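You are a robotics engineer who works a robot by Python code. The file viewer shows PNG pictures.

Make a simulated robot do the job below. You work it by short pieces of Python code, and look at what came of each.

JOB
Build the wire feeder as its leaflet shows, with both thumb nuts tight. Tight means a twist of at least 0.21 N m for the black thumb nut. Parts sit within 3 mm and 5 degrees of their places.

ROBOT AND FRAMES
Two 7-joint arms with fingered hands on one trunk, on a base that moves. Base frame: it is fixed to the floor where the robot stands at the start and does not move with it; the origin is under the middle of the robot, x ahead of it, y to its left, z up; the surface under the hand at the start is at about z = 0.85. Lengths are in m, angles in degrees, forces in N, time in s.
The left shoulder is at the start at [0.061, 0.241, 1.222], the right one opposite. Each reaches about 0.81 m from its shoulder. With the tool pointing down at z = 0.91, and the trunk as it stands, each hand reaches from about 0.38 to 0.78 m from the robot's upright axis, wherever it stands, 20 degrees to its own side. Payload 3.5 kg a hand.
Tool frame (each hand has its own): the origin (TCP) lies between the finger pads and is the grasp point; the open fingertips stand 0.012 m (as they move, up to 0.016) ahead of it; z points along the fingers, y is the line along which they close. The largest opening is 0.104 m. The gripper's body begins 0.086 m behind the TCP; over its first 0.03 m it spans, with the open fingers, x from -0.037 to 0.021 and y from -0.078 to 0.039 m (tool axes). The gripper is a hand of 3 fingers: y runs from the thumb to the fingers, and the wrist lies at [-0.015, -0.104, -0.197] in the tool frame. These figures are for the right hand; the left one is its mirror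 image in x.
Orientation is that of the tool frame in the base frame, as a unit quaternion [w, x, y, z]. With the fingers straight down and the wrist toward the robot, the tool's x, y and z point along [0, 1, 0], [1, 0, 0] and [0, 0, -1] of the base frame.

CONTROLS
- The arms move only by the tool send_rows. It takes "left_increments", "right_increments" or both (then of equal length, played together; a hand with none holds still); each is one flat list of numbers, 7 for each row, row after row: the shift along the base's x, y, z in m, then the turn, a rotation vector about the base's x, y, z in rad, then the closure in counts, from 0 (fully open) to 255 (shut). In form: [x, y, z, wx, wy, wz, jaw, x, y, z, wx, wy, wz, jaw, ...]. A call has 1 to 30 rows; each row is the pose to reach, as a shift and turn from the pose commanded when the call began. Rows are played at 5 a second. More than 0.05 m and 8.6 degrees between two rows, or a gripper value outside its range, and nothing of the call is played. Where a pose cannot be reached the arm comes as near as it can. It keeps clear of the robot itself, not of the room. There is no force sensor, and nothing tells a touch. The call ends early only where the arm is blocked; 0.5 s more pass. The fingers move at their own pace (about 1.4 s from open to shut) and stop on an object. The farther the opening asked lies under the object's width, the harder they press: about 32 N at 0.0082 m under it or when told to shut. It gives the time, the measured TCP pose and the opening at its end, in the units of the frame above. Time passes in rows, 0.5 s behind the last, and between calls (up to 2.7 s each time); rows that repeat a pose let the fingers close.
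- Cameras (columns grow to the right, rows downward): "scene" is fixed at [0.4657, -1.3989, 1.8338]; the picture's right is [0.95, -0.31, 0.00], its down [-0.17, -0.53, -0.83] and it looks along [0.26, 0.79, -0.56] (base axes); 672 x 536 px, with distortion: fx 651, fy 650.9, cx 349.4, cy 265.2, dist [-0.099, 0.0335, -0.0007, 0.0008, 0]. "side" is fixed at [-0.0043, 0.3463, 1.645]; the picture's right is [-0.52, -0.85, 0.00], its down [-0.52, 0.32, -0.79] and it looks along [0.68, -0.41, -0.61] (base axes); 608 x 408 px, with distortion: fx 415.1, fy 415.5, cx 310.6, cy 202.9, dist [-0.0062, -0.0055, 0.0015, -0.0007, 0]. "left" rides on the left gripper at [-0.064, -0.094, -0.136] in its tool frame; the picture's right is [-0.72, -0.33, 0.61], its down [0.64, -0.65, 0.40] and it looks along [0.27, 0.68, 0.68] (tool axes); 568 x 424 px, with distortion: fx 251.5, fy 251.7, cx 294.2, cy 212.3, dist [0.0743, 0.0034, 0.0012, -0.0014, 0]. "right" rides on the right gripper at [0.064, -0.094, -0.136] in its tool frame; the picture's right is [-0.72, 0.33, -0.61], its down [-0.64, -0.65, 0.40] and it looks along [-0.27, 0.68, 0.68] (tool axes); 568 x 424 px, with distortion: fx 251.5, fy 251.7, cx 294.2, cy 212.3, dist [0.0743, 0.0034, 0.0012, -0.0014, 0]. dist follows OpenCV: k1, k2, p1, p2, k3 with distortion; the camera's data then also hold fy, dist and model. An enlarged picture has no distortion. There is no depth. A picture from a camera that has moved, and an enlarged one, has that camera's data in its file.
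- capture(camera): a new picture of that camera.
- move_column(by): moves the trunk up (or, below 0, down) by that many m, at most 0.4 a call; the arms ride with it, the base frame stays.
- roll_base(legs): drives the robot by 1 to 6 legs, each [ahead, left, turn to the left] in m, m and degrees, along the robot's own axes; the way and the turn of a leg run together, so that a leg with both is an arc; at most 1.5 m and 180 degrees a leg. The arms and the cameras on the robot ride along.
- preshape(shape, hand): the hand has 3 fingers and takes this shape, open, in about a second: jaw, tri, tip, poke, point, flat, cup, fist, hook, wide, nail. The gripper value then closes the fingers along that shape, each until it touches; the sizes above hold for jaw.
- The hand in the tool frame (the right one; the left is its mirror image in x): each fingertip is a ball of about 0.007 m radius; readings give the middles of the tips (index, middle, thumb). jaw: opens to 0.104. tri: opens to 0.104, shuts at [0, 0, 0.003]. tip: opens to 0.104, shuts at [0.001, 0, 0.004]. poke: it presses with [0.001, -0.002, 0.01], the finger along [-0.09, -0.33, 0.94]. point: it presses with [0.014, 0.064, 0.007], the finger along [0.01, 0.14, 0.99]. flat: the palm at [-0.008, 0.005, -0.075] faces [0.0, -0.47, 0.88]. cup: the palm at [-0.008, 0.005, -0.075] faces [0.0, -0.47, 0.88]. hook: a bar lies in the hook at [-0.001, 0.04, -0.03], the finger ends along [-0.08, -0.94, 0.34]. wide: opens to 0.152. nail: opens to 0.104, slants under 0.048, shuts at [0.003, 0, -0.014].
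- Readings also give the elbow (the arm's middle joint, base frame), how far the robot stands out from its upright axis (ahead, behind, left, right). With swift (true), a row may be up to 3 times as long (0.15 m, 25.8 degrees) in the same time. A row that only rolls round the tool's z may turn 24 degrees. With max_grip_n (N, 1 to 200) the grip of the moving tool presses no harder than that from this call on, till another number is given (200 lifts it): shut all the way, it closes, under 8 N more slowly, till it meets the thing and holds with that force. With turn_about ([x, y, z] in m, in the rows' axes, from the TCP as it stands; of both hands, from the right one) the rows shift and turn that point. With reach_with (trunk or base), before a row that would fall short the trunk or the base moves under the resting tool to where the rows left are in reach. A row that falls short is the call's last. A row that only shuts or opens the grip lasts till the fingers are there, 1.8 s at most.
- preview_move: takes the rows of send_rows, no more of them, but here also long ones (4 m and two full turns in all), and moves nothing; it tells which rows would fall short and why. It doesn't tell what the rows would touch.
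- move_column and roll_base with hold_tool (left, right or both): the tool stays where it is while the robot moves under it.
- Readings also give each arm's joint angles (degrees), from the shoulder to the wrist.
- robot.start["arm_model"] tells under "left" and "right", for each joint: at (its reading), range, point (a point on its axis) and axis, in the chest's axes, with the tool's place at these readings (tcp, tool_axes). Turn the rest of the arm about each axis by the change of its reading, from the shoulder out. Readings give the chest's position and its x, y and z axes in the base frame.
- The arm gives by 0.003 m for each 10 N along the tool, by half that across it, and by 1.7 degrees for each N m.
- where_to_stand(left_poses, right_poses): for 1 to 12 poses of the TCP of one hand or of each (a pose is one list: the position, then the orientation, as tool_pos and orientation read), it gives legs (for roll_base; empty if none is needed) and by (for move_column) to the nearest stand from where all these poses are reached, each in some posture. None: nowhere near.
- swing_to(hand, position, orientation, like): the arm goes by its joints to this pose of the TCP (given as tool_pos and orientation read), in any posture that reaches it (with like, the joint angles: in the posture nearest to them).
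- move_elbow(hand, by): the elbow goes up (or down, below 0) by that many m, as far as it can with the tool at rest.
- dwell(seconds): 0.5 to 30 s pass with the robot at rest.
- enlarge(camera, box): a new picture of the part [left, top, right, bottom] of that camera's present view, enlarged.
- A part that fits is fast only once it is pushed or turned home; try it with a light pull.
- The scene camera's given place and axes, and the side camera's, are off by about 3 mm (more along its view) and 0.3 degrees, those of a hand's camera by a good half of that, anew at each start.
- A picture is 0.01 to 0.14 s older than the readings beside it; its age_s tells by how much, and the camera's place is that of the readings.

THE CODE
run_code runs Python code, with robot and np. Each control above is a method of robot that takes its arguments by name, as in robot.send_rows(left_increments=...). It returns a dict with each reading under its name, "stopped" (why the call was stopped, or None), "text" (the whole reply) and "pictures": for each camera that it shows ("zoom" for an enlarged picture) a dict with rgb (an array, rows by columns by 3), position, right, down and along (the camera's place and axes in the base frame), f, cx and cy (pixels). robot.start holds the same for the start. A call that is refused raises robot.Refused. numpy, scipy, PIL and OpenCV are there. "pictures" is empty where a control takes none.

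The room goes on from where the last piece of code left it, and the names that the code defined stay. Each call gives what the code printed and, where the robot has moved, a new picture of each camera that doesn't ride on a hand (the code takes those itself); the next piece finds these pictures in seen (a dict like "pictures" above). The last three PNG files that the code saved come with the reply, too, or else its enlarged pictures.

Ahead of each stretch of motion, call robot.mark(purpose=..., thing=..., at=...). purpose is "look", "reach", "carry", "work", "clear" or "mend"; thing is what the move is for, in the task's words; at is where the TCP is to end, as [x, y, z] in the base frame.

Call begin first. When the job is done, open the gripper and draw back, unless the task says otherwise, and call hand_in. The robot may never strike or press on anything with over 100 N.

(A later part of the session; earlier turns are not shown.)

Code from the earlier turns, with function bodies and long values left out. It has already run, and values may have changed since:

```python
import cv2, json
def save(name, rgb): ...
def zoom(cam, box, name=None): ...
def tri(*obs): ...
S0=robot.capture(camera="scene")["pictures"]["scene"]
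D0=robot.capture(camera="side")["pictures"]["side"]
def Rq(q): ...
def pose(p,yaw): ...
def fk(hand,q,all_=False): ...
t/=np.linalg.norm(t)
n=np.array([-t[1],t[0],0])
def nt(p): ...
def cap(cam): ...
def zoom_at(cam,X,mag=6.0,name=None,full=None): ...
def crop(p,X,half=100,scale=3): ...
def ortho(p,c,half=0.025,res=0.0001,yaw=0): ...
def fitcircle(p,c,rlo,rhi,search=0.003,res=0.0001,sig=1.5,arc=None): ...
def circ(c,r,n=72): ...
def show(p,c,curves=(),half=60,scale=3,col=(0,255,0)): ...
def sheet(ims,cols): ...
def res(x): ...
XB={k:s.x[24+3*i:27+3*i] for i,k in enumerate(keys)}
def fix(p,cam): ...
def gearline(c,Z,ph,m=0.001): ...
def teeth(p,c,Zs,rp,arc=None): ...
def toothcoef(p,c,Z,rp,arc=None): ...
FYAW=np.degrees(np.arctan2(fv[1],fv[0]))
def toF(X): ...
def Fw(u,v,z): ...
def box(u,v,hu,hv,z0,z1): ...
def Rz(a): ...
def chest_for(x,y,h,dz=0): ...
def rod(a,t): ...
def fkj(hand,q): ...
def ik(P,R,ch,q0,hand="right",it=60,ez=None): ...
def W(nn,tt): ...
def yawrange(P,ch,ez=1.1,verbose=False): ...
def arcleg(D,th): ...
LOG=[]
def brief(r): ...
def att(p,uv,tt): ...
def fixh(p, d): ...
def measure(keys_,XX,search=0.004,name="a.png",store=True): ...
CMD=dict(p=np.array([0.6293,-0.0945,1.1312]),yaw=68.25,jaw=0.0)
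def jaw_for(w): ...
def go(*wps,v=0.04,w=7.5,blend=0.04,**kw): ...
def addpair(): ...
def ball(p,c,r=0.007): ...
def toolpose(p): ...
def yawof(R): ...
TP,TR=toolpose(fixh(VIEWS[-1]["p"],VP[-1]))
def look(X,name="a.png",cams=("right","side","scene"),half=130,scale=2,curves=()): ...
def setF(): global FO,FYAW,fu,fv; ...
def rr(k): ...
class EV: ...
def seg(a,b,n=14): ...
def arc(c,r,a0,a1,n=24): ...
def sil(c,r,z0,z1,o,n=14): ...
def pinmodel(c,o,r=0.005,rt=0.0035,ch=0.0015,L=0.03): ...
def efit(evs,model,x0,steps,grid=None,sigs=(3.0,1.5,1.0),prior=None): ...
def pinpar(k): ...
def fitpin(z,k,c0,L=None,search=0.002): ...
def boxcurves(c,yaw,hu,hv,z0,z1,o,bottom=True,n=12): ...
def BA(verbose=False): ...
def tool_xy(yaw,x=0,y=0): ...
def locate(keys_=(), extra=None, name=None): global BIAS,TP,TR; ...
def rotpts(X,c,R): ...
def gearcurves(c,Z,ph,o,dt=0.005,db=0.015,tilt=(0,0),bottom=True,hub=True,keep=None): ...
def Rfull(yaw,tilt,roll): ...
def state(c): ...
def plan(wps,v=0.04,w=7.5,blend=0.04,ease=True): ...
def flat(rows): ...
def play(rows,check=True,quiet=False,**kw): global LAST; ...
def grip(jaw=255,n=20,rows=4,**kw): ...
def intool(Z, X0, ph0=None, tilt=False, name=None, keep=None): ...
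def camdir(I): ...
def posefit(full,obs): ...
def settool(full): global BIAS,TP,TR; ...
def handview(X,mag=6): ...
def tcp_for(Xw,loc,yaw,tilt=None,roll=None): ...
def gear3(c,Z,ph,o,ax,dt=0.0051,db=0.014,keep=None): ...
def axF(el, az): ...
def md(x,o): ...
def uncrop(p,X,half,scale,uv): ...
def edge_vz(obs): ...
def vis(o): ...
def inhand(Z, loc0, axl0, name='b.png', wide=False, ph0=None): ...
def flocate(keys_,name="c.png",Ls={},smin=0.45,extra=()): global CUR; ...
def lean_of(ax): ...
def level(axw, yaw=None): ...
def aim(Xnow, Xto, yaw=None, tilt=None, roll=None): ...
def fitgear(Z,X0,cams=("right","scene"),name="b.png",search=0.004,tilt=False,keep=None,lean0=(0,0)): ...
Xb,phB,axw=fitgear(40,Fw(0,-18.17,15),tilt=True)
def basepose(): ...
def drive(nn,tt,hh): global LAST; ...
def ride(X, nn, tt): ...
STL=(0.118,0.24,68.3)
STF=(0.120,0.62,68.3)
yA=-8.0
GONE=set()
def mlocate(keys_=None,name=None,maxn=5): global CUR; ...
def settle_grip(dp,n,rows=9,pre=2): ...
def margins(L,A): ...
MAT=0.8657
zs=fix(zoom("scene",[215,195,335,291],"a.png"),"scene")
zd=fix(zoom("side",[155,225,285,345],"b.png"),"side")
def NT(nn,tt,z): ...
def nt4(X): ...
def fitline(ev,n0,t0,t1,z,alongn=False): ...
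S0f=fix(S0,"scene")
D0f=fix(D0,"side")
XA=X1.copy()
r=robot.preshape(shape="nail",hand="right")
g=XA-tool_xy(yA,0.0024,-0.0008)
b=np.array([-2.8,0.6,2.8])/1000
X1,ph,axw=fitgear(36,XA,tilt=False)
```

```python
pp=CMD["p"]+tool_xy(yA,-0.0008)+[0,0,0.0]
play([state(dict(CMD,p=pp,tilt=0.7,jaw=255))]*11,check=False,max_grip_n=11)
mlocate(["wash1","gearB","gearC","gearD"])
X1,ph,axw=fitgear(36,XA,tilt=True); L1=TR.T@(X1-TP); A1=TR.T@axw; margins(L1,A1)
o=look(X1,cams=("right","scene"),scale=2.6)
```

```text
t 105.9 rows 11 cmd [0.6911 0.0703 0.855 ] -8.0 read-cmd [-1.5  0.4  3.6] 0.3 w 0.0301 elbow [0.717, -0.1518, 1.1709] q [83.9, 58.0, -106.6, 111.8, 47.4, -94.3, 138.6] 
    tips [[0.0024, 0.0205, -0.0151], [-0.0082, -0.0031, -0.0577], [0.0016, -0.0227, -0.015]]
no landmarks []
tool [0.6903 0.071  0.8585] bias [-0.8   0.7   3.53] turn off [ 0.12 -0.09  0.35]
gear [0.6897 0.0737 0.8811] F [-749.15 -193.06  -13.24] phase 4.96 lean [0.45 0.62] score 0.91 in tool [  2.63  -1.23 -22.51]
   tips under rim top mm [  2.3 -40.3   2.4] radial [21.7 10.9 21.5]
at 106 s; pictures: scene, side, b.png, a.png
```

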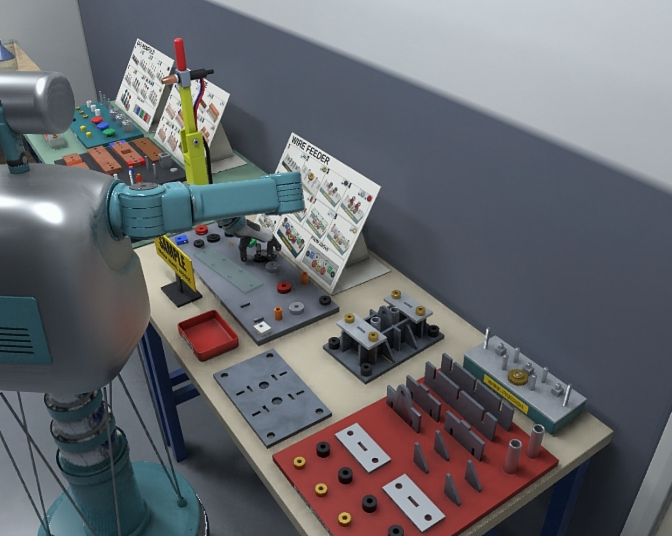

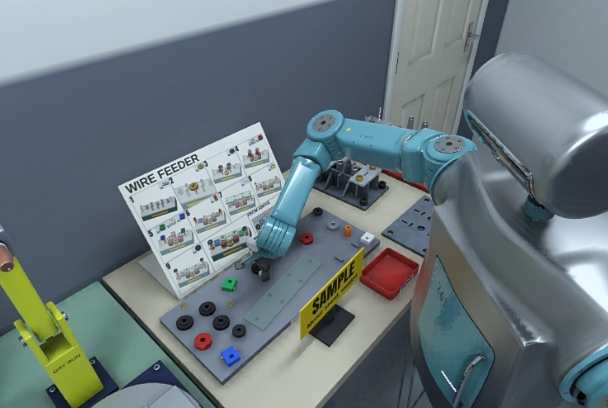

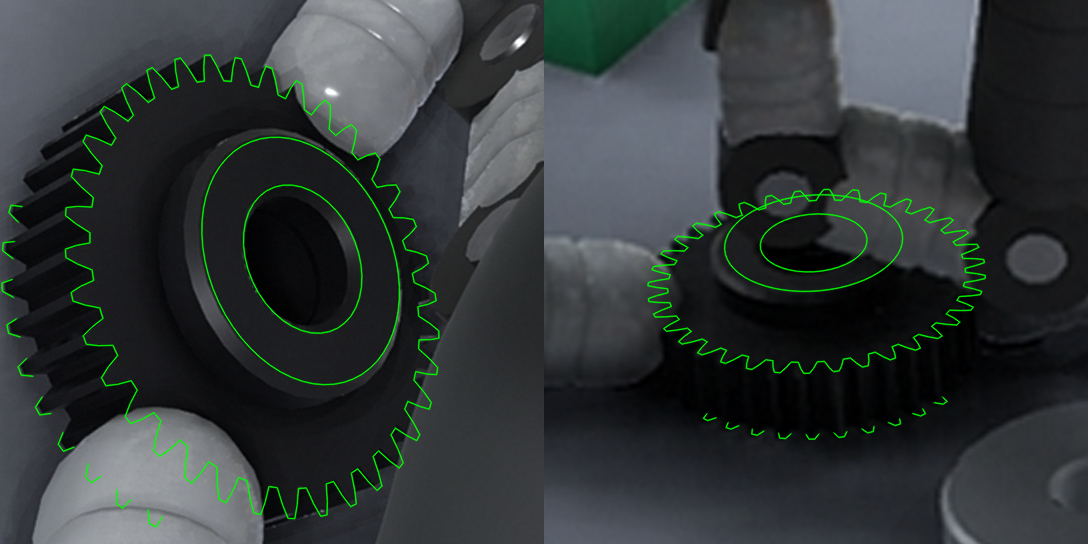

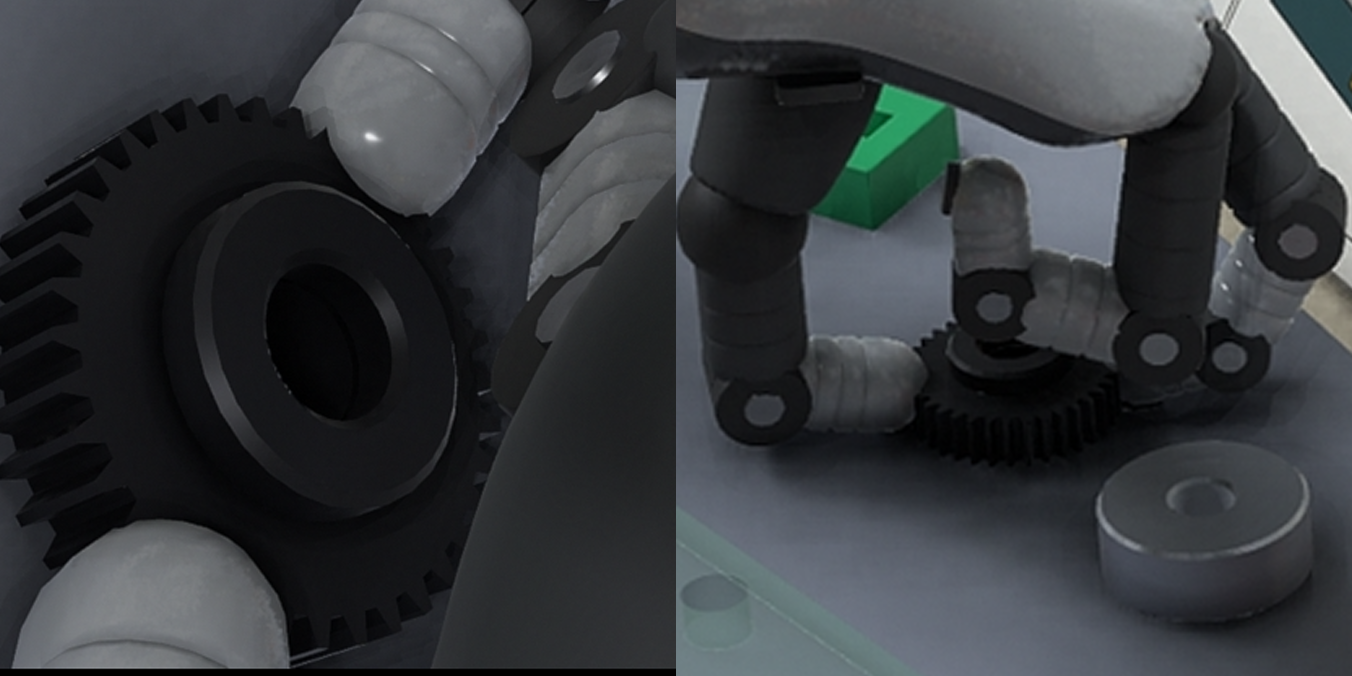

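```python
robot.mark(purpose="carry",thing="black gear",at=[float(x) for x in Fw(38,-18,20)])
p0=CMD["p"].copy()
go(dict(p=p0+[0,0,0.026],v=0.007))
mlocate(["wash1","gearB","gearC","gearD"])
X1,ph,axw=fitgear(36,TP+TR@L1,tilt=True); L1=TR.T@(X1-TP); A1=TR.T@axw; margins(L1,A1)
o=look(X1,cams=("right","scene"),scale=2.6)
```

```text
t 107.4 rows 6 cmd [0.6911 0.0703 0.881 ] -8.0 read-cmd [-2.7  0.6  4.2] 0.46 w 0.0293 elbow [0.7202, -0.1527, 1.183] q [88.4, 59.3, -107.1, 114.8, 50.5, -96.7, 137.9] 
    tips [[0.002, 0.0212, -0.0142], [-0.0094, -0.002, -0.0585], [0.0016, -0.0227, -0.015]]
no landmarks []
tool [0.6889 0.0708 0.8855] bias [-2.22  0.49  4.46] turn off [0.04 0.03 0.31]
gear [0.689  0.0731 0.9071] F [-748.79 -193.85   12.83] phase 5.01 lean [0.48 1.35] score 0.91 in tool [  2.32  -0.43 -21.66]
   tips under rim top mm [  2.1 -42.    1.8] radial [21.7 11.7 22.2]
at 107 s; pictures: scene, side, b.png, a.png
```

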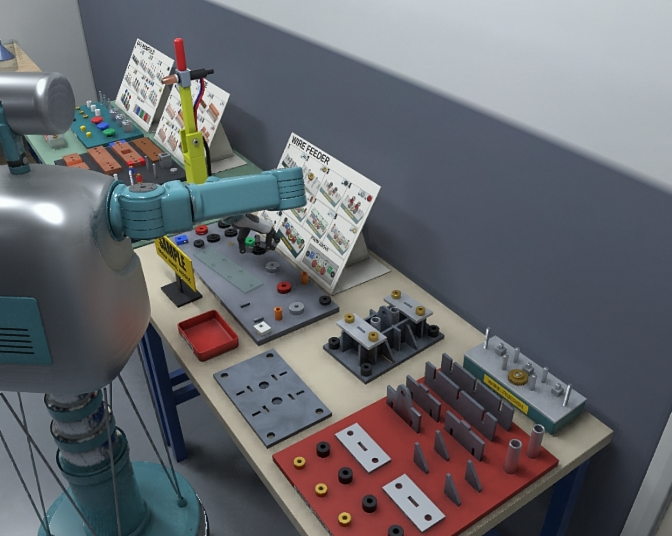

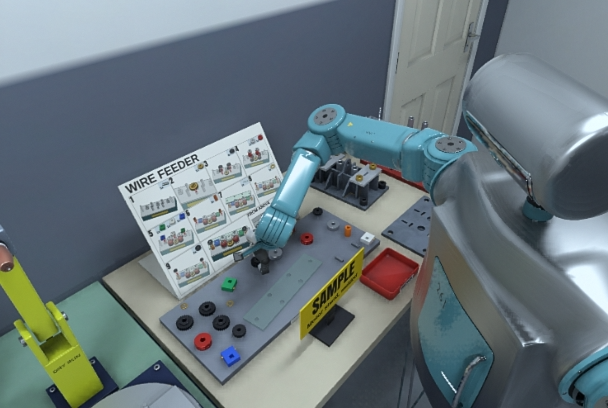

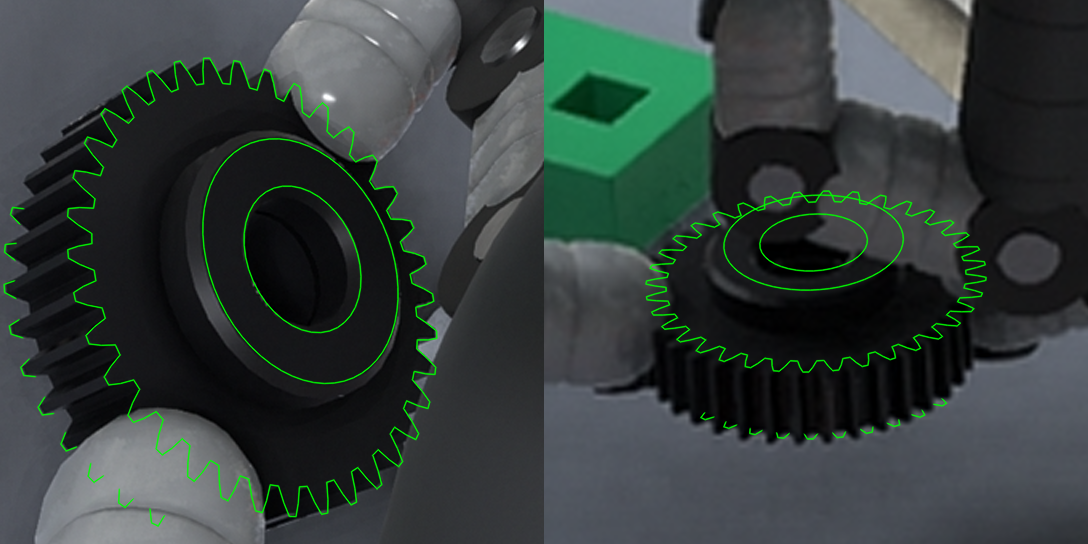

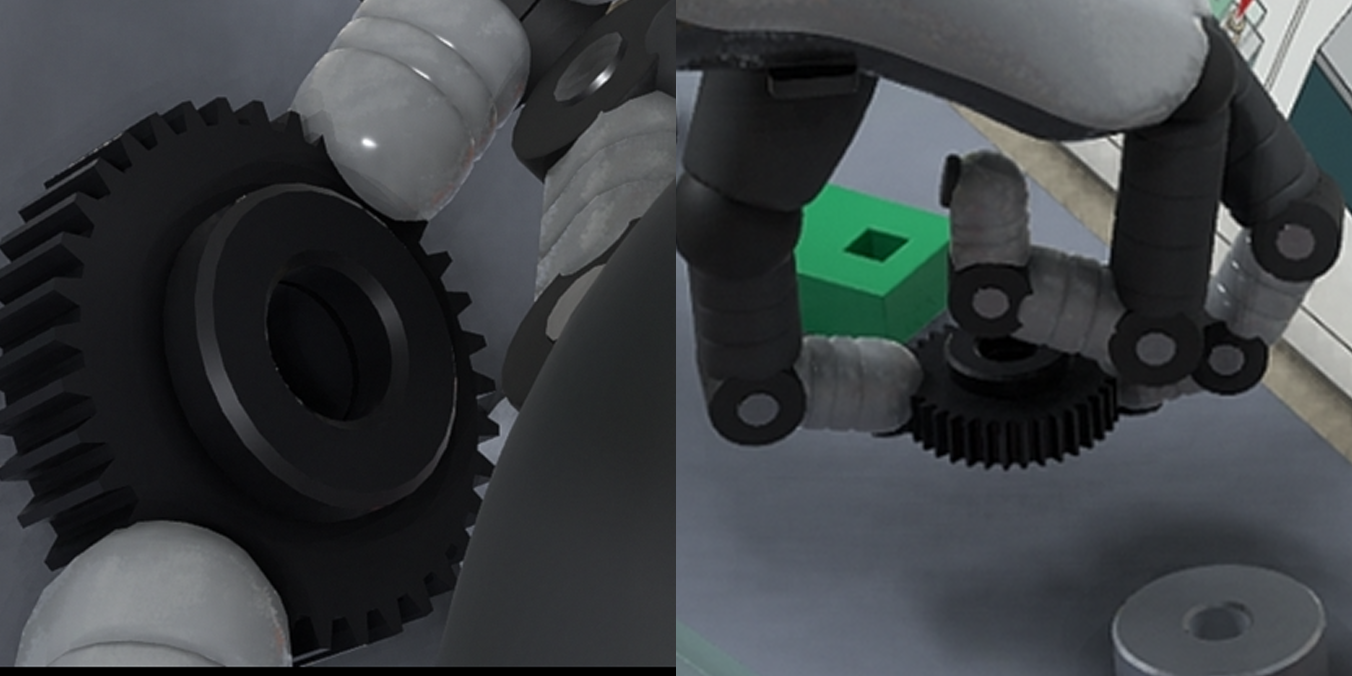

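```python
p0=CMD["p"].copy()
go(dict(p=[p0[0],p0[1],0.978],v=0.022))
H1=inhand(36,L1,A1,name=None)
drive(*STF)
H2=inhand(36,H1["loc"],H1["ax"])
```

```text
t 109.0 rows 6 cmd [0.6911 0.0703 0.978 ] -8.0 read-cmd [-1.5  0.6  1.5] 0.46 w 0.0292 elbow [0.7258, -0.1729, 1.2193] q [98.5, 63.3, -100.5, 120.4, 59.7, -106.8, 131.3] 
    tips [[0.002, 0.0223, -0.0137], [-0.0094, -0.002, -0.0585], [0.0006, -0.0232, -0.0143]]
in tool mm [  1.58   0.13 -20.83] axis [ 0.01   0.006 -1.   ] phase 4.4 score 0.7
   tips under rim top mm [  1.9 -42.7   1.6] radial [22.2 11.6 23.3]
t 111.6 base [ 0.2972 -0.5519 67.8   ] [0.122 0.615] stopped None None cmd [ 0.8111 -0.2926  0.978 ] read-cmd [-1.6 -0.   2.2] 0.06 w 0.0292 elbow [0.8379, -0.5353, 1.2206]
in tool mm [  1.48   0.26 -20.62] axis [ 0.006  0.006 -1.   ] phase 4.53 score 0.62
   tips under rim top mm [  1.7 -42.9   1.4] radial [22.1 11.4 23.4]
at 112 s; pictures: scene, side, b.png
```

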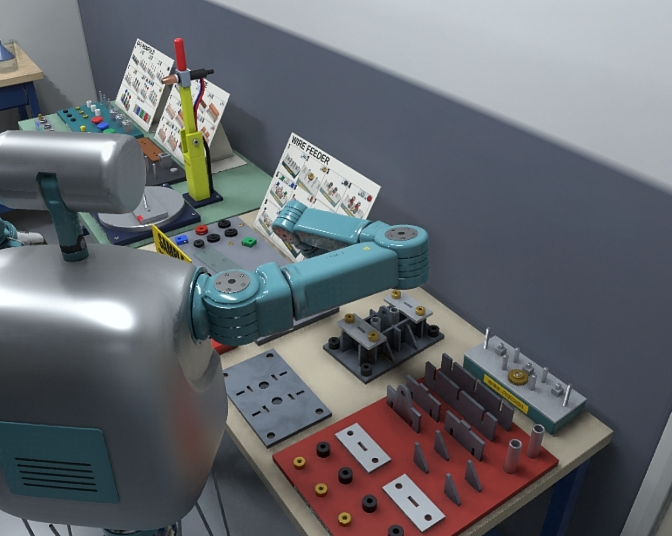

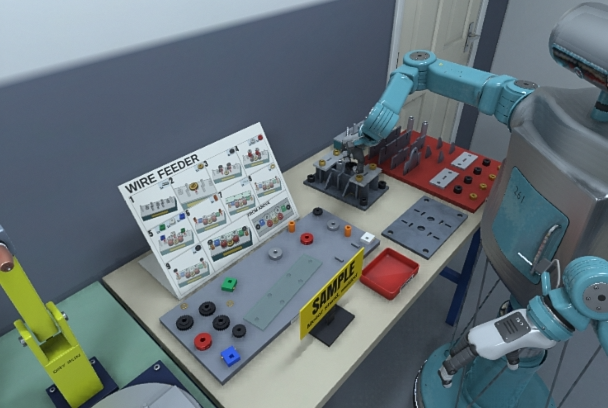

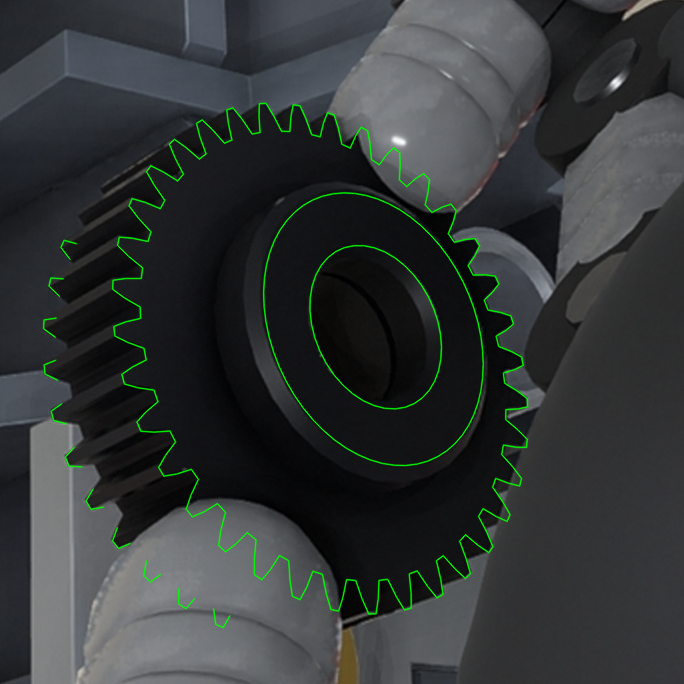

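```python
SH={"FL":(-38.05,-18.17),"FR":(38.05,-18.17),"BL":(-38.05,18.17),"BR":(38.05,18.17)}
def mesh_phase(Zn,cn,Zo,co,pho):
    a=np.degrees(np.arctan2(cn[1]-co[1],cn[0]-co[0])); po=360/Zo
    gap=(np.degrees(pho)+po/2-a+po/2)%po-po/2
    return (a+180-gap*Zo/Zn)%(360/Zn)
def wrap(a,p): return (a+p/2)%p-p/2
def to_feeder(Xto,loc,yaw,zc=0.978,v=0.032,pre=()):
    h=tcp_for(Xto,loc,yaw)-np.array([0.0,0,0.001])
    return go(*pre,dict(p=[h[0],h[1],zc],yaw=yaw,v=v),dict(p=h,v=0.015),blend=0.03)
robot.mark(purpose="carry",thing="black gear",at=[float(x) for x in Fw(*SH["FL"],13)])
to_feeder(Fw(*SH["FL"],39.3+15+7),L1,FYAW-30)
flocate(["studL_top","shBL_top","shBR_top"])
X1,ph,axw=fitgear(36,TP+TR@L1,tilt=True); L1=TR.T@(X1-TP); A1=TR.T@axw; margins(L1,A1)
print("want phase",mesh_phase(36,Fw(*SH["FL"],0),40,Fw(0,-18.17,0),phB))
o=look(X1-[0,0,0.015],cams=("right","scene"),scale=2.6)
```

```text
t 115.3 rows 16 cmd [ 1.0815 -0.547   0.9329] -11.4 read-cmd [-0.4  0.7  2.6] -0.17 w 0.0292 elbow [0.8011, -0.7456, 1.2068] q [97.2, 104.6, -105.8, 91.9, 52.2, -64.0, 80.2] 
    tips [[0.0029, 0.0209, -0.0139], [-0.0094, -0.002, -0.0585], [0.0021, -0.0231, -0.0154]]
[('studL_top', [0.7, 0.8], 0.71), ('shBL_top', [0.7, 0.9], 0.61), ('shBR_top', [2.2, 1.3], 0.13)] res [0.03 0.04]
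tool [ 1.0799 -0.547   0.9345] bias [-1.6   0.04  1.6 ] turn off [-0.15  0.04  0.01]
gear [ 1.0801 -0.5442  0.9561] F [-39.13 -19.69  61.81] phase 2.34 lean [0.75 1.04] score 1.13 in tool [  2.72  -0.7  -21.58]
   tips under rim top mm [  2.4 -42.1   1.2] radial [21.7 11.8 22.4]
want phase 8.049499463771099
at 115 s; pictures: scene, side, c.png, b.png, a.png
```

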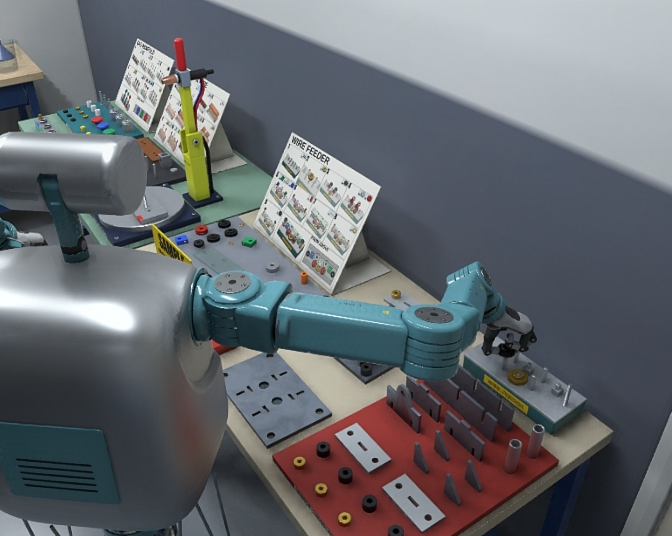

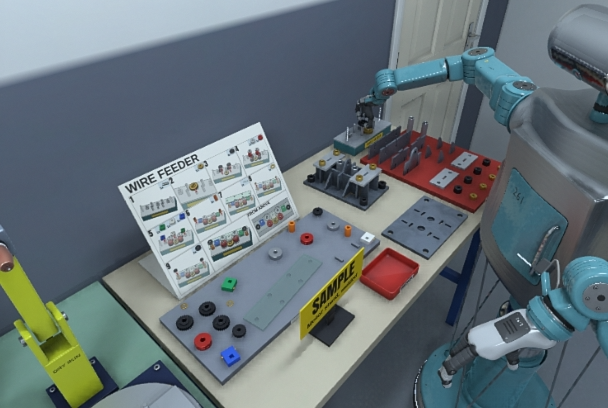

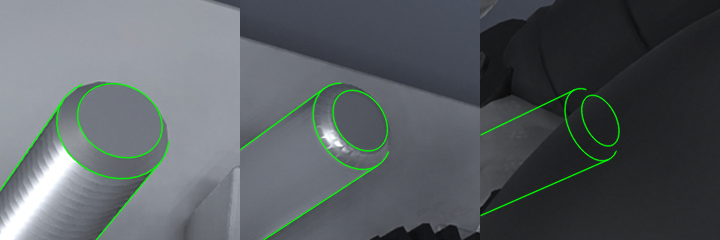

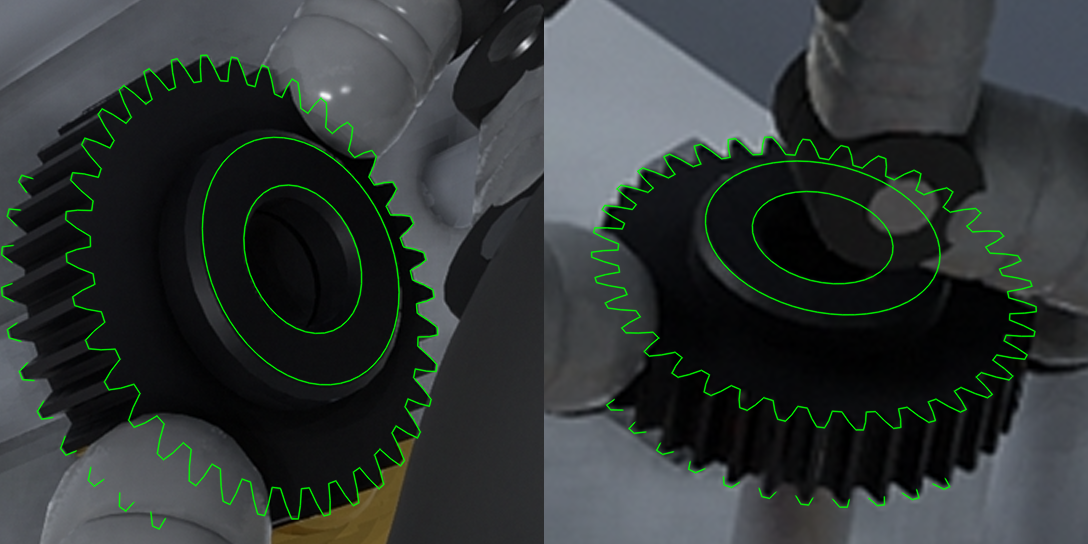

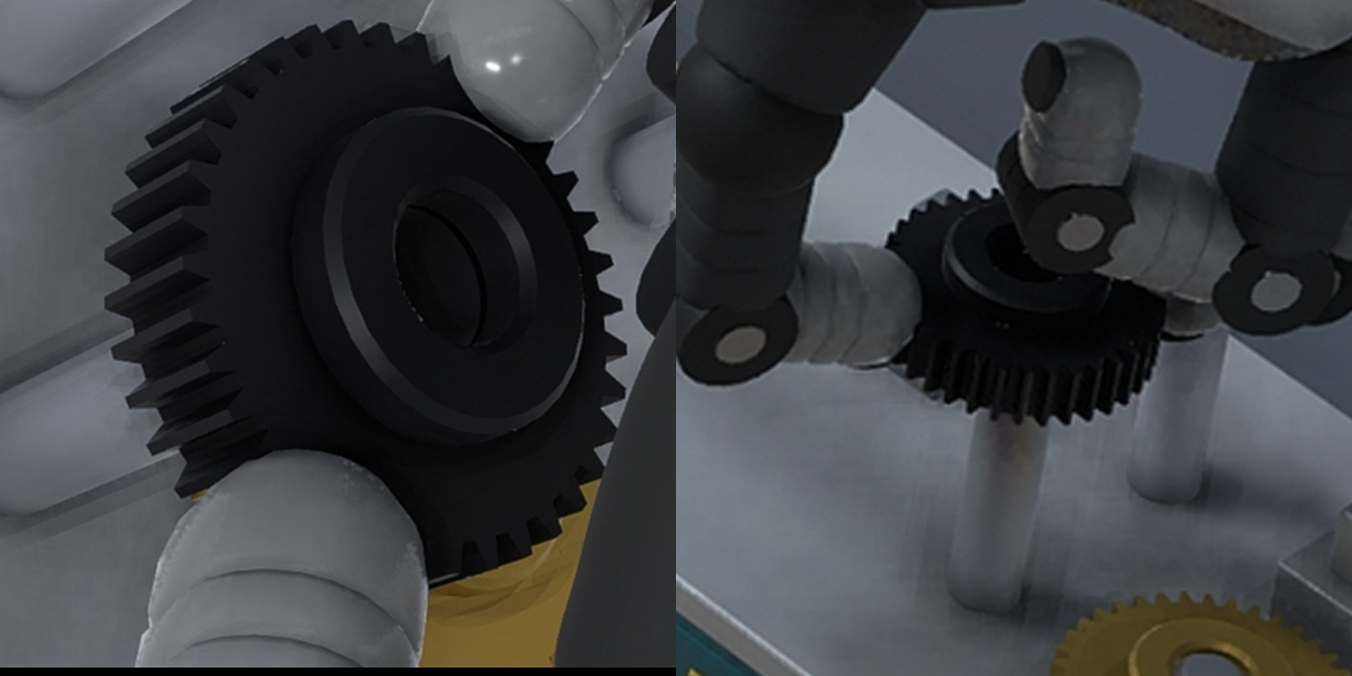

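```python
import inspect
_=look(Fw(-38,-18,45))
print(XB, GONE)
```

```text
{'sp1': array([ 0.6786, -0.1943,  0.8955]), 'sp2': array([ 0.7752, -0.0704,  0.8955]), 'red1': array([ 0.7173, -0.085 ,  0.8806]), 'grey1': array([ 0.7262, -0.1772,  0.8806]), 'grey2': array([0.7101, 0.0157, 0.8806]), 'nut1': array([ 0.7999, -0.1717,  0.8816]), 'gearA': array([0.6892, 0.0842, 0.8806]), 'gearB': array([0.6349, 0.2308, 0.8807]), 'gearC': array([0.5825, 0.2174, 0.8807]), 'gearD': array([0.6244, 0.2868, 0.8807]), 'nut2': array([0.5387, 0.193 , 0.8816]), 'wash1': array([0.6256, 0.1792, 0.8678]), 'wash2': array([0.6736, 0.2735, 0.8678]), 'red2': array([0.5559, 0.2686, 0.8806]), 'studL_top': array([ 1.0767, -0.4725,  0.9512]), 'studL_bot': array([ 1.0771, -0.4728,  0.8951]), 'studR_top': array([ 1.1456, -0.6776,  0.9512]), 'studR_bot': array([ 1.1458, -0.678 ,  0.8944]), 'shBL_top': array([ 1.1163, -0.5331,  0.9336]), 'shFL_top': array([ 1.0818, -0.5448,  0.9336]), 'shBR_top': array([ 1.1404, -0.6054,  0.9336]), 'shFR_top': array([ 1.1058, -0.6168,  0.9336]), 'pin_top': array([ 1.0939, -0.5808,  0.909 ]), 'cornerBL': array([ 1.119 , -0.4411,  0.8943]), 'cornerBR': array([ 1.198 , -0.6776,  0.8943]), 'brass_old': array([ 0.632 , -0.1418,  0.8807])} {'gearA'}
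at 115 s; pictures: a.png
```

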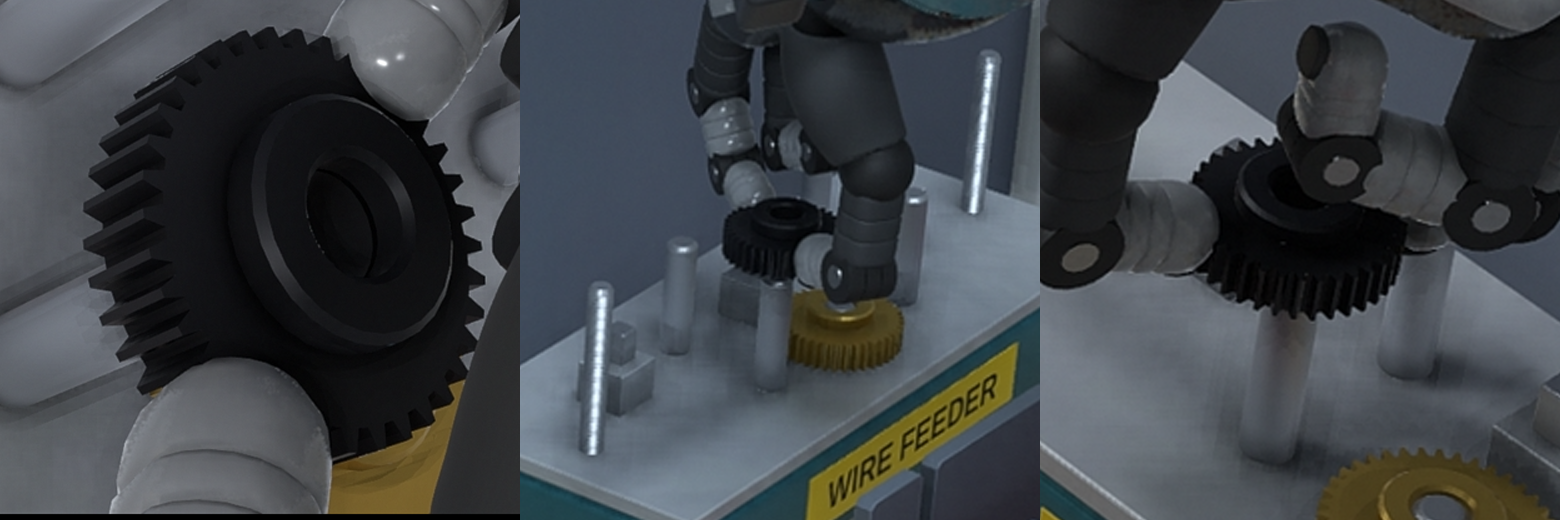

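```python
tl,rl=level(axw); print(tl,rl)
d=aim(X1,Fw(*SH["FL"],56.5),yaw=CMD["yaw"]-4.3,tilt=tl,roll=rl); print(d)
robot.mark(purpose="carry",thing="black gear",at=[float(x) for x in d["p"]])
go(d,v=0.004)
flocate(["studL_top","shBL_top","shBR_top","shFR_top","studR_top"])
X1,ph,axw=fitgear(36,TP+TR@L1,tilt=True)
print(SH["FL"])
```

```text
-0.4638370666133911 -0.5256145590218018
{'yaw': -15.73741434067604, 'tilt': np.float64(-0.4638370666133911), 'roll': np.float64(-0.5256145590218018), 'p': array([ 1.0835, -0.5479,  0.9277])}
t 116.2 rows 2 cmd [ 1.0835 -0.5479  0.9277] -15.7 read-cmd [-1.   0.3  1.7] 0.05 w 0.0292 elbow [0.8042, -0.739, 1.207] q [96.5, 103.0, -106.8, 91.5, 50.3, -66.1, 86.0] 
    tips [[0.0029, 0.0209, -0.0139], [-0.0094, -0.002, -0.0585], [0.0021, -0.0231, -0.0154]]
[('studL_top', [0.4, 0.3], 0.69), ('shBL_top', [0.2, 0.8], 0.62), ('shBR_top', [0.8, 2.8], 0.18), ('shFR_top', [-2.1, 0.9], 0.06), ('studR_top', [1.1, 2.2], 0.18)] res [0.07 0.09]
tool [ 1.0812 -0.5491  0.9289] bias [-2.31 -1.19  1.24] turn off [-0.2   0.16  0.11]
gear [ 1.0811 -0.5457  0.9506] F [-37.34 -19.24  56.34] phase 8.13 lean [-0.04  0.17] score 1.16 in tool [  2.87  -0.86 -21.79]
(-38.05, -18.17)
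at 116 s; pictures: scene, side, c.png, b.png
```

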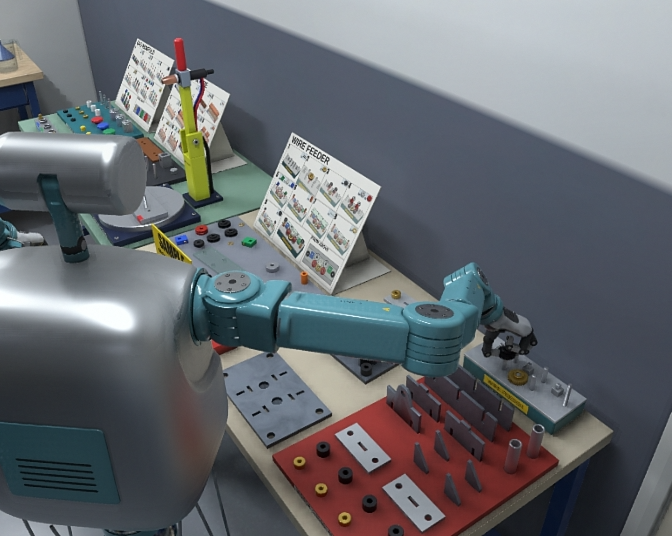

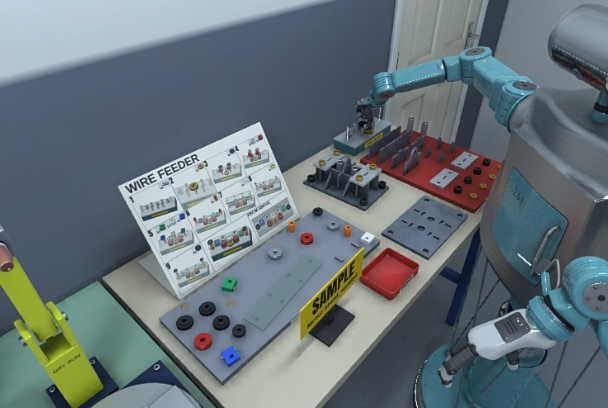

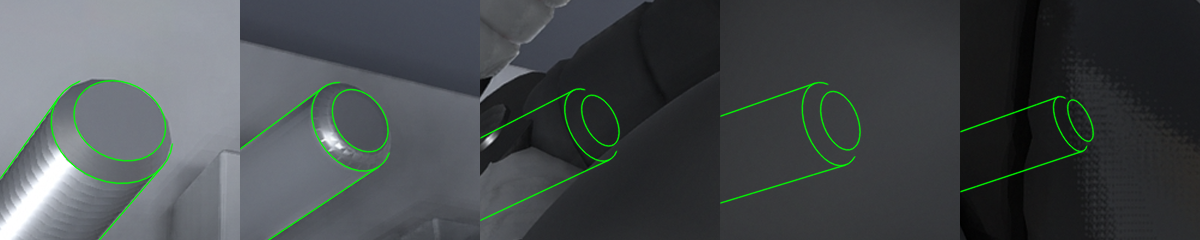

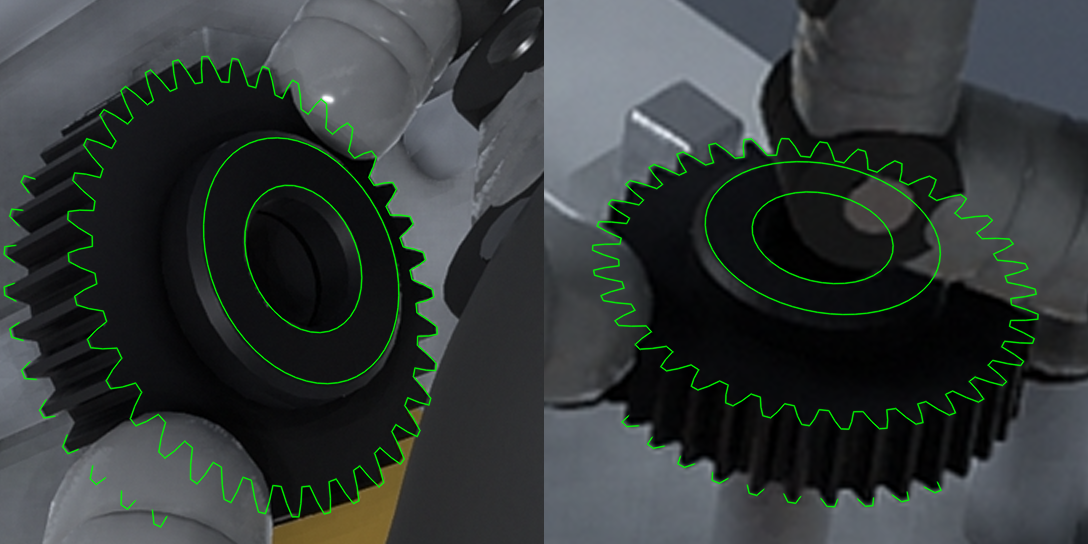

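```python
d1=aim(X1,Fw(*SH["FL"],55.0)); d2=aim(X1,Fw(*SH["FL"],35.5))
robot.mark(purpose="carry",thing="black gear",at=[float(x) for x in d2["p"]])
go(dict(d1,v=0.0015),dict(d2,v=0.004),blend=0.0)
flocate(["studL_top","shBL_top"])
X1,ph,axw=fitgear(36,TP+TR@L1,tilt=True)
```

```text
t 117.9 rows 8 cmd [ 1.0843 -0.5469  0.9068] -15.7 read-cmd [-2.6 -0.3  1.9] 0.05 w 0.0292 elbow [0.808, -0.7276, 1.205] q [94.7, 101.2, -109.6, 89.7, 49.9, -62.5, 89.0] 
    tips [[0.0029, 0.0209, -0.0139], [-0.0094, -0.002, -0.0585], [0.0021, -0.0231, -0.0154]]
[('studL_top', [0.9, 0.6], 0.72), ('shBL_top', [0.9, 0.3], 0.59)] res [0.07 0.04]
tool [ 1.0819 -0.5478  0.9086] bias [-2.36 -0.94  1.77] turn off [-0.21  0.16  0.09]
gear [ 1.083  -0.5449  0.9301] F [-37.47 -17.12  35.8 ] phase 1.94 lean [-0.17 -2.77] score 0.66 in tool [  2.75   0.44 -21.55]
at 118 s; pictures: scene, side, c.png, b.png
```

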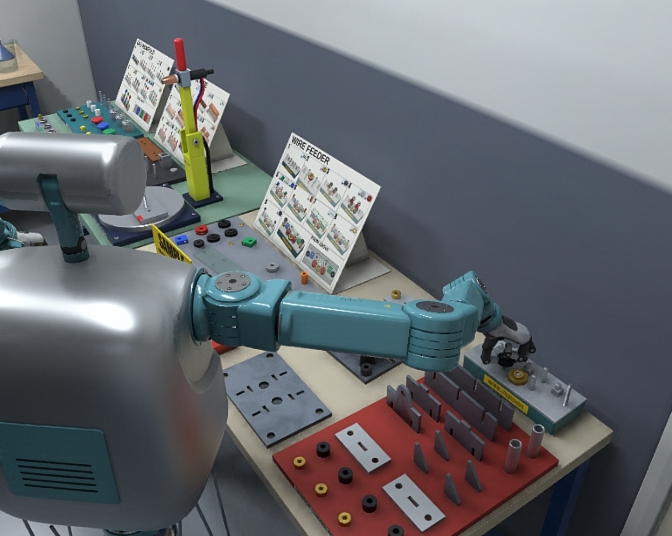

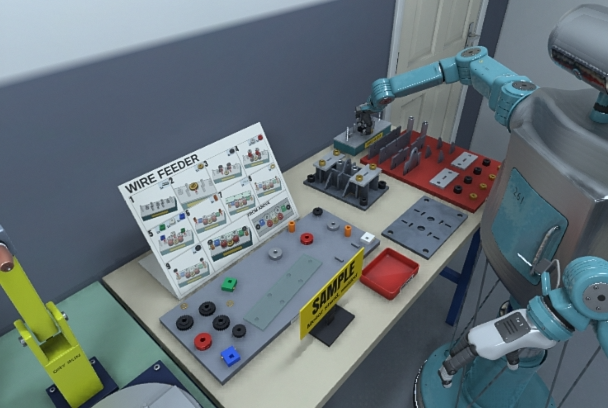

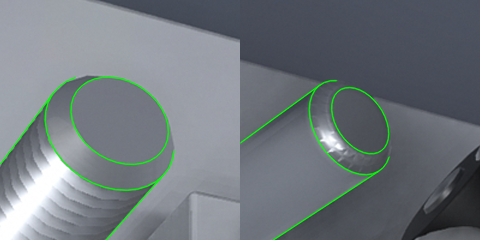

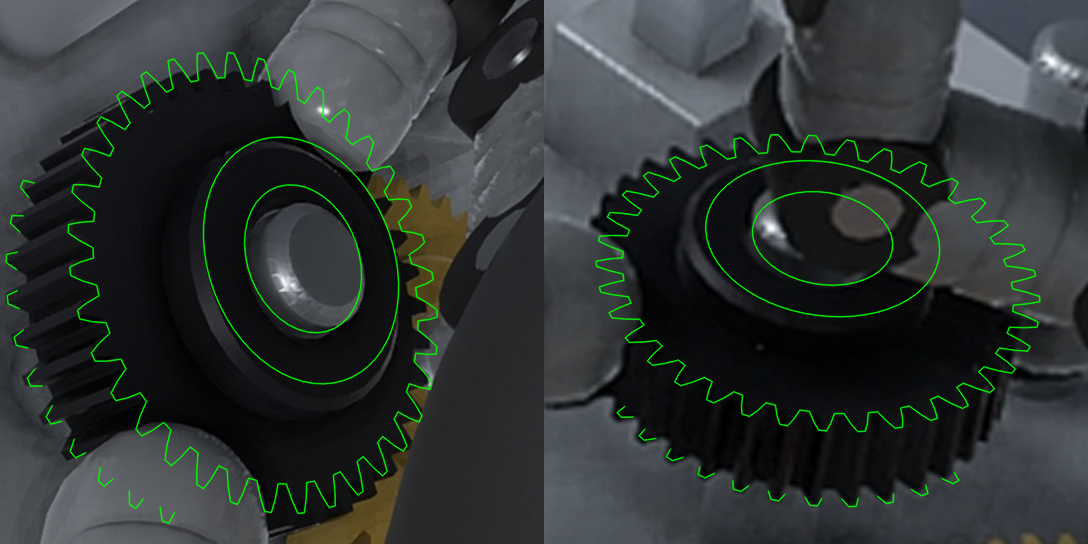

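```python
pp=CMD["p"].copy()
robot.mark(purpose="clear",thing="black gear",at=[float(pp[0]),float(pp[1]),0.955])
j=jaw_for(0.039)
rows=[state(dict(CMD,jaw=j))]*2
rows=np.vstack([rows,[state(dict(CMD,jaw=j,p=pp+[0,0,dz])) for dz in (0.004,0.014,0.03,0.045)]])
play(rows)
flocate(["studL_top","shBL_top","shFL_top"])
XgA,phA,_=fitgear(36,Fw(*SH["FL"],15),search=0.0005)
_=look(Fw(-38,-18,15))
```

```text
t 120.2 rows 6 cmd [ 1.0843 -0.5469  0.9518] -15.7 read-cmd [-3.2  0.2  3.4] 0.05 w 0.0379 elbow [0.804, -0.7445, 1.2119] q [96.2, 104.2, -101.8, 92.9, 51.5, -69.9, 82.9] 
    tips [[0.0005, 0.026, -0.0144], [-0.0085, -0.0026, -0.0482], [0.002, -0.027, -0.0135]]
[('studL_top', [-0.4, 1.5], 0.57), ('shBL_top', [-0.4, 1.6], 0.6), ('shFL_top', [-0.4, 1.7], 0.67)] res [0.04 0.03 0.03]
tool [ 1.0804 -0.5484  0.9546] bias [-3.88 -1.54  2.8 ] turn off [-0.09  0.14  0.14]
gear [ 1.0818 -0.5444  0.9093] F [-38.41 -18.12  14.98] phase 7.35 lean [] score 1.19 in tool [ 4.76 -0.01 45.29]
at 120 s; pictures: scene, side, c.png, b.png, a.png
```

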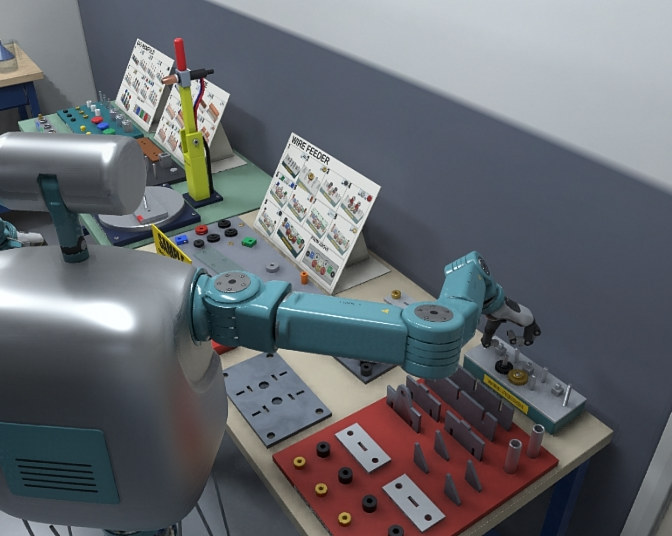

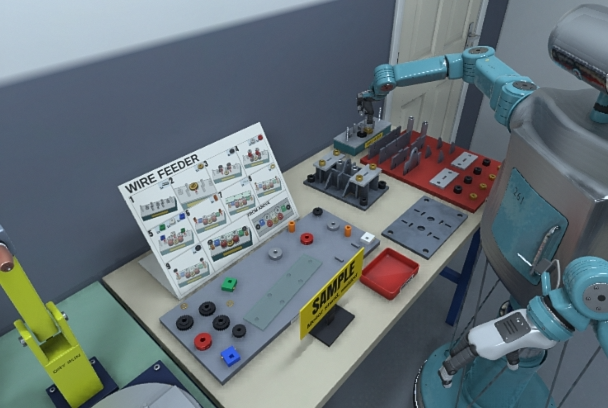

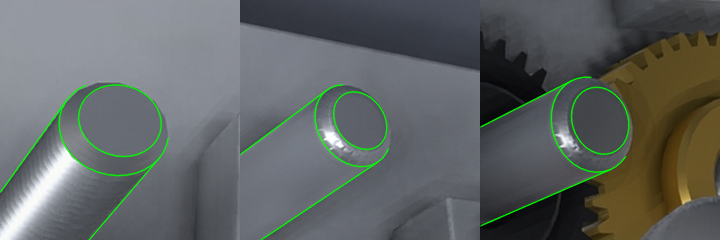

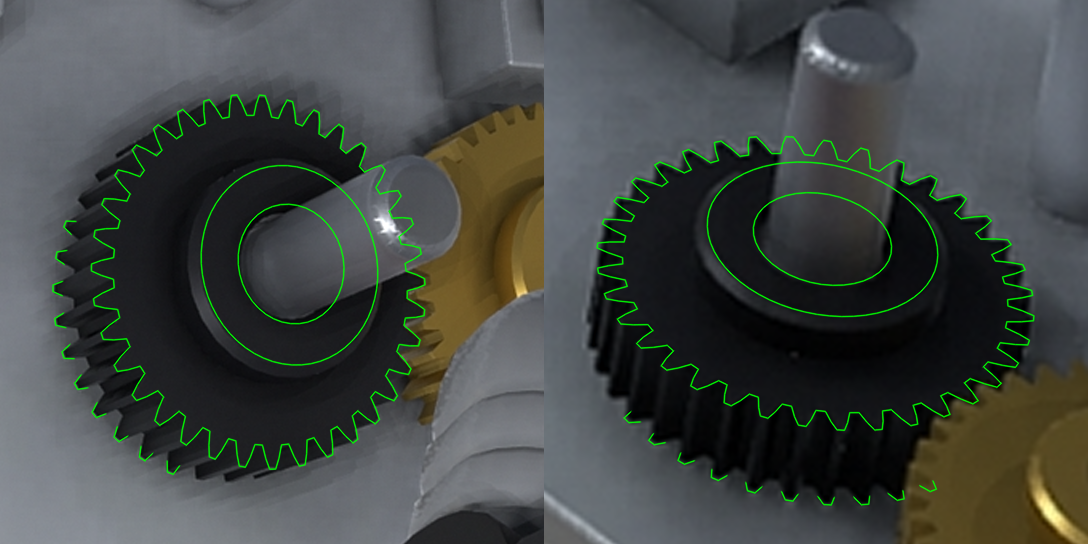

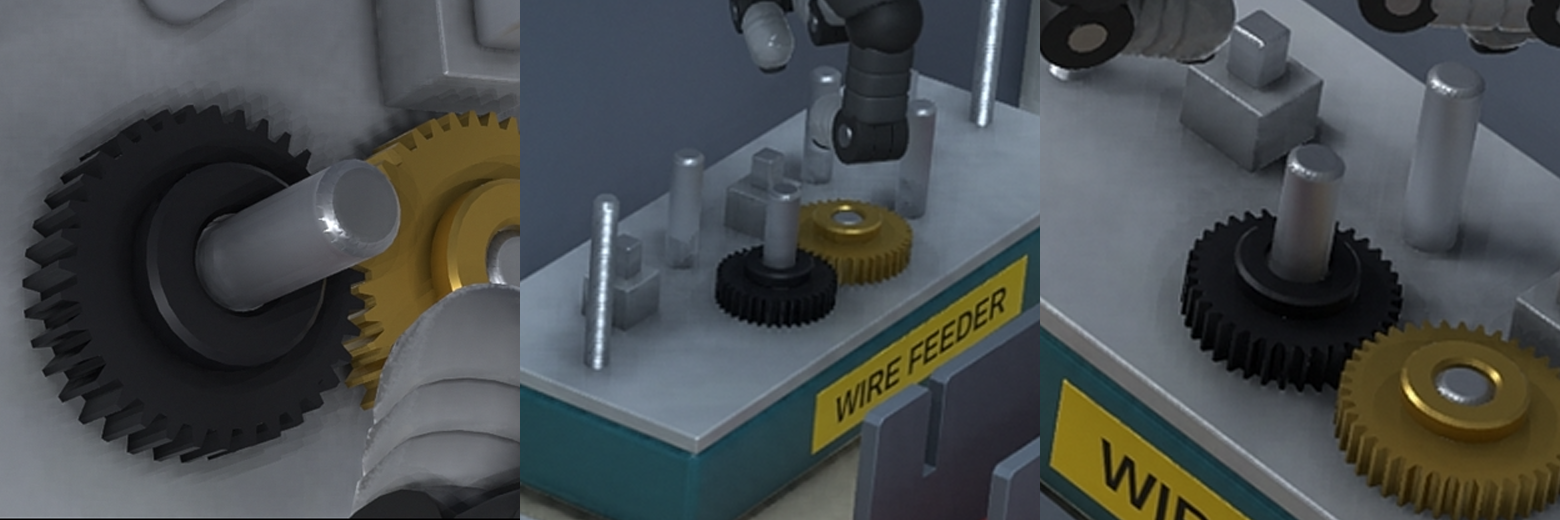

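```python
PH={"FL":phA}
print(phB, np.degrees(phA)%10)
full=fix(cap("side"),"side")
z=fix(zoom_at("side",np.array([0.6,0.21,0.875]),mag=3.0),"side")
im=ortho(z,np.array([0.6,0.21,0.878]),half=0.16,res=0.0004,yaw=0)
for k,X in XB.items():
    if k in GONE: continue
    c=(int((0.21-X[1])/0.0004+400),int((0.6-X[0])/0.0004+400))
    if 0<c[0]<800 and 0<c[1]<800: cv2.putText(im,k,c,0,0.5,(0,255,0),1); cv2.circle(im,c,2,(0,255,0),-1)
save("a.png",im)
for l in LOG[-14:]:
    print(l["t"],np.round(l["robot x, y, heading"],3),l["right_tool_pos"],round(yawof(Rq(l["right_orientation"])),1),l["right_joint angles"],l["right_elbow"])
print(STL,STF)
```

```text
0.09641832753248805 7.350474105621595
92.7 [ 0.18  -0.194 68.3  ] [0.7108, 0.0191, 0.8986] -7.7 [90.1, 70.0, -109.1, 123.5, 46.4, -97.6, 135.8] [0.731, -0.2116, 1.1922]
94.8 [ 0.18  -0.194 68.3  ] [0.6891, 0.0809, 0.8773] -7.7 [87.3, 56.3, -107.4, 111.8, 49.2, -97.1, 138.6] [0.7132, -0.1398, 1.1809]
97.3 [ 0.18  -0.194 68.3  ] [0.6897, 0.0806, 0.878] -7.7 [87.3, 56.4, -107.4, 112.0, 49.2, -97.2, 138.5] [0.7179, -0.1382, 1.1805]
99.0 [ 0.18  -0.194 68.3  ] [0.6893, 0.0793, 0.8999] -7.7 [89.3, 57.7, -105.8, 114.1, 50.9, -99.7, 137.2] [0.7161, -0.1466, 1.1908]
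101.7 [ 0.18  -0.194 68.3  ] [0.6894, 0.0794, 0.8998] -7.7 [89.3, 57.7, -105.8, 114.1, 50.9, -99.7, 137.2] [0.7161, -0.1466, 1.1908]
103.4 [ 0.18  -0.194 68.3  ] [0.6895, 0.073, 0.8605] -7.7 [83.9, 57.3, -106.9, 111.7, 46.8, -95.1, 139.3] [0.7152, -0.1472, 1.1707]
105.9 [ 0.18  -0.194 68.3  ] [0.6896, 0.0707, 0.8586] -7.7 [83.9, 58.0, -106.6, 111.8, 47.4, -94.3, 138.6] [0.717, -0.1518, 1.1709]
107.4 [ 0.18  -0.194 68.3  ] [0.6884, 0.0709, 0.8852] -7.5 [88.4, 59.3, -107.1, 114.8, 50.5, -96.7, 137.9] [0.7202, -0.1527, 1.183]
109.0 [ 0.18  -0.194 68.3  ] [0.6896, 0.0709, 0.9795] -7.5 [98.5, 63.3, -100.5, 120.4, 59.7, -106.8, 131.3] [0.7258, -0.1729, 1.2193]
111.6 [ 0.297 -0.552 67.8  ] [0.8095, -0.2926, 0.9802] -8.4 [98.6, 63.3, -100.5, 120.4, 59.7, -106.8, 131.3] [0.8379, -0.5353, 1.2206]
115.3 [ 0.297 -0.552 67.8  ] [1.0811, -0.5463, 0.9355] -11.6 [97.2, 104.6, -105.8, 91.9, 52.2, -64.0, 80.2] [0.8011, -0.7456, 1.2068]
116.2 [ 0.297 -0.552 67.8  ] [1.0825, -0.5476, 0.9294] -15.7 [96.5, 103.0, -106.8, 91.5, 50.3, -66.1, 86.0] [0.8042, -0.739, 1.207]
117.9 [ 0.297 -0.552 67.8  ] [1.0817, -0.5472, 0.9087] -15.7 [94.7, 101.2, -109.6, 89.7, 49.9, -62.5, 89.0] [0.808, -0.7276, 1.205]
120.2 [ 0.297 -0.552 67.8  ] [1.0811, -0.5467, 0.9552] -15.7 [96.2, 104.2, -101.8, 92.9, 51.5, -69.9, 82.9] [0.804, -0.7445, 1.2119]
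(0.118, 0.24, 68.3) (0.12, 0.62, 68.3)
at 120 s; pictures: a.png
```

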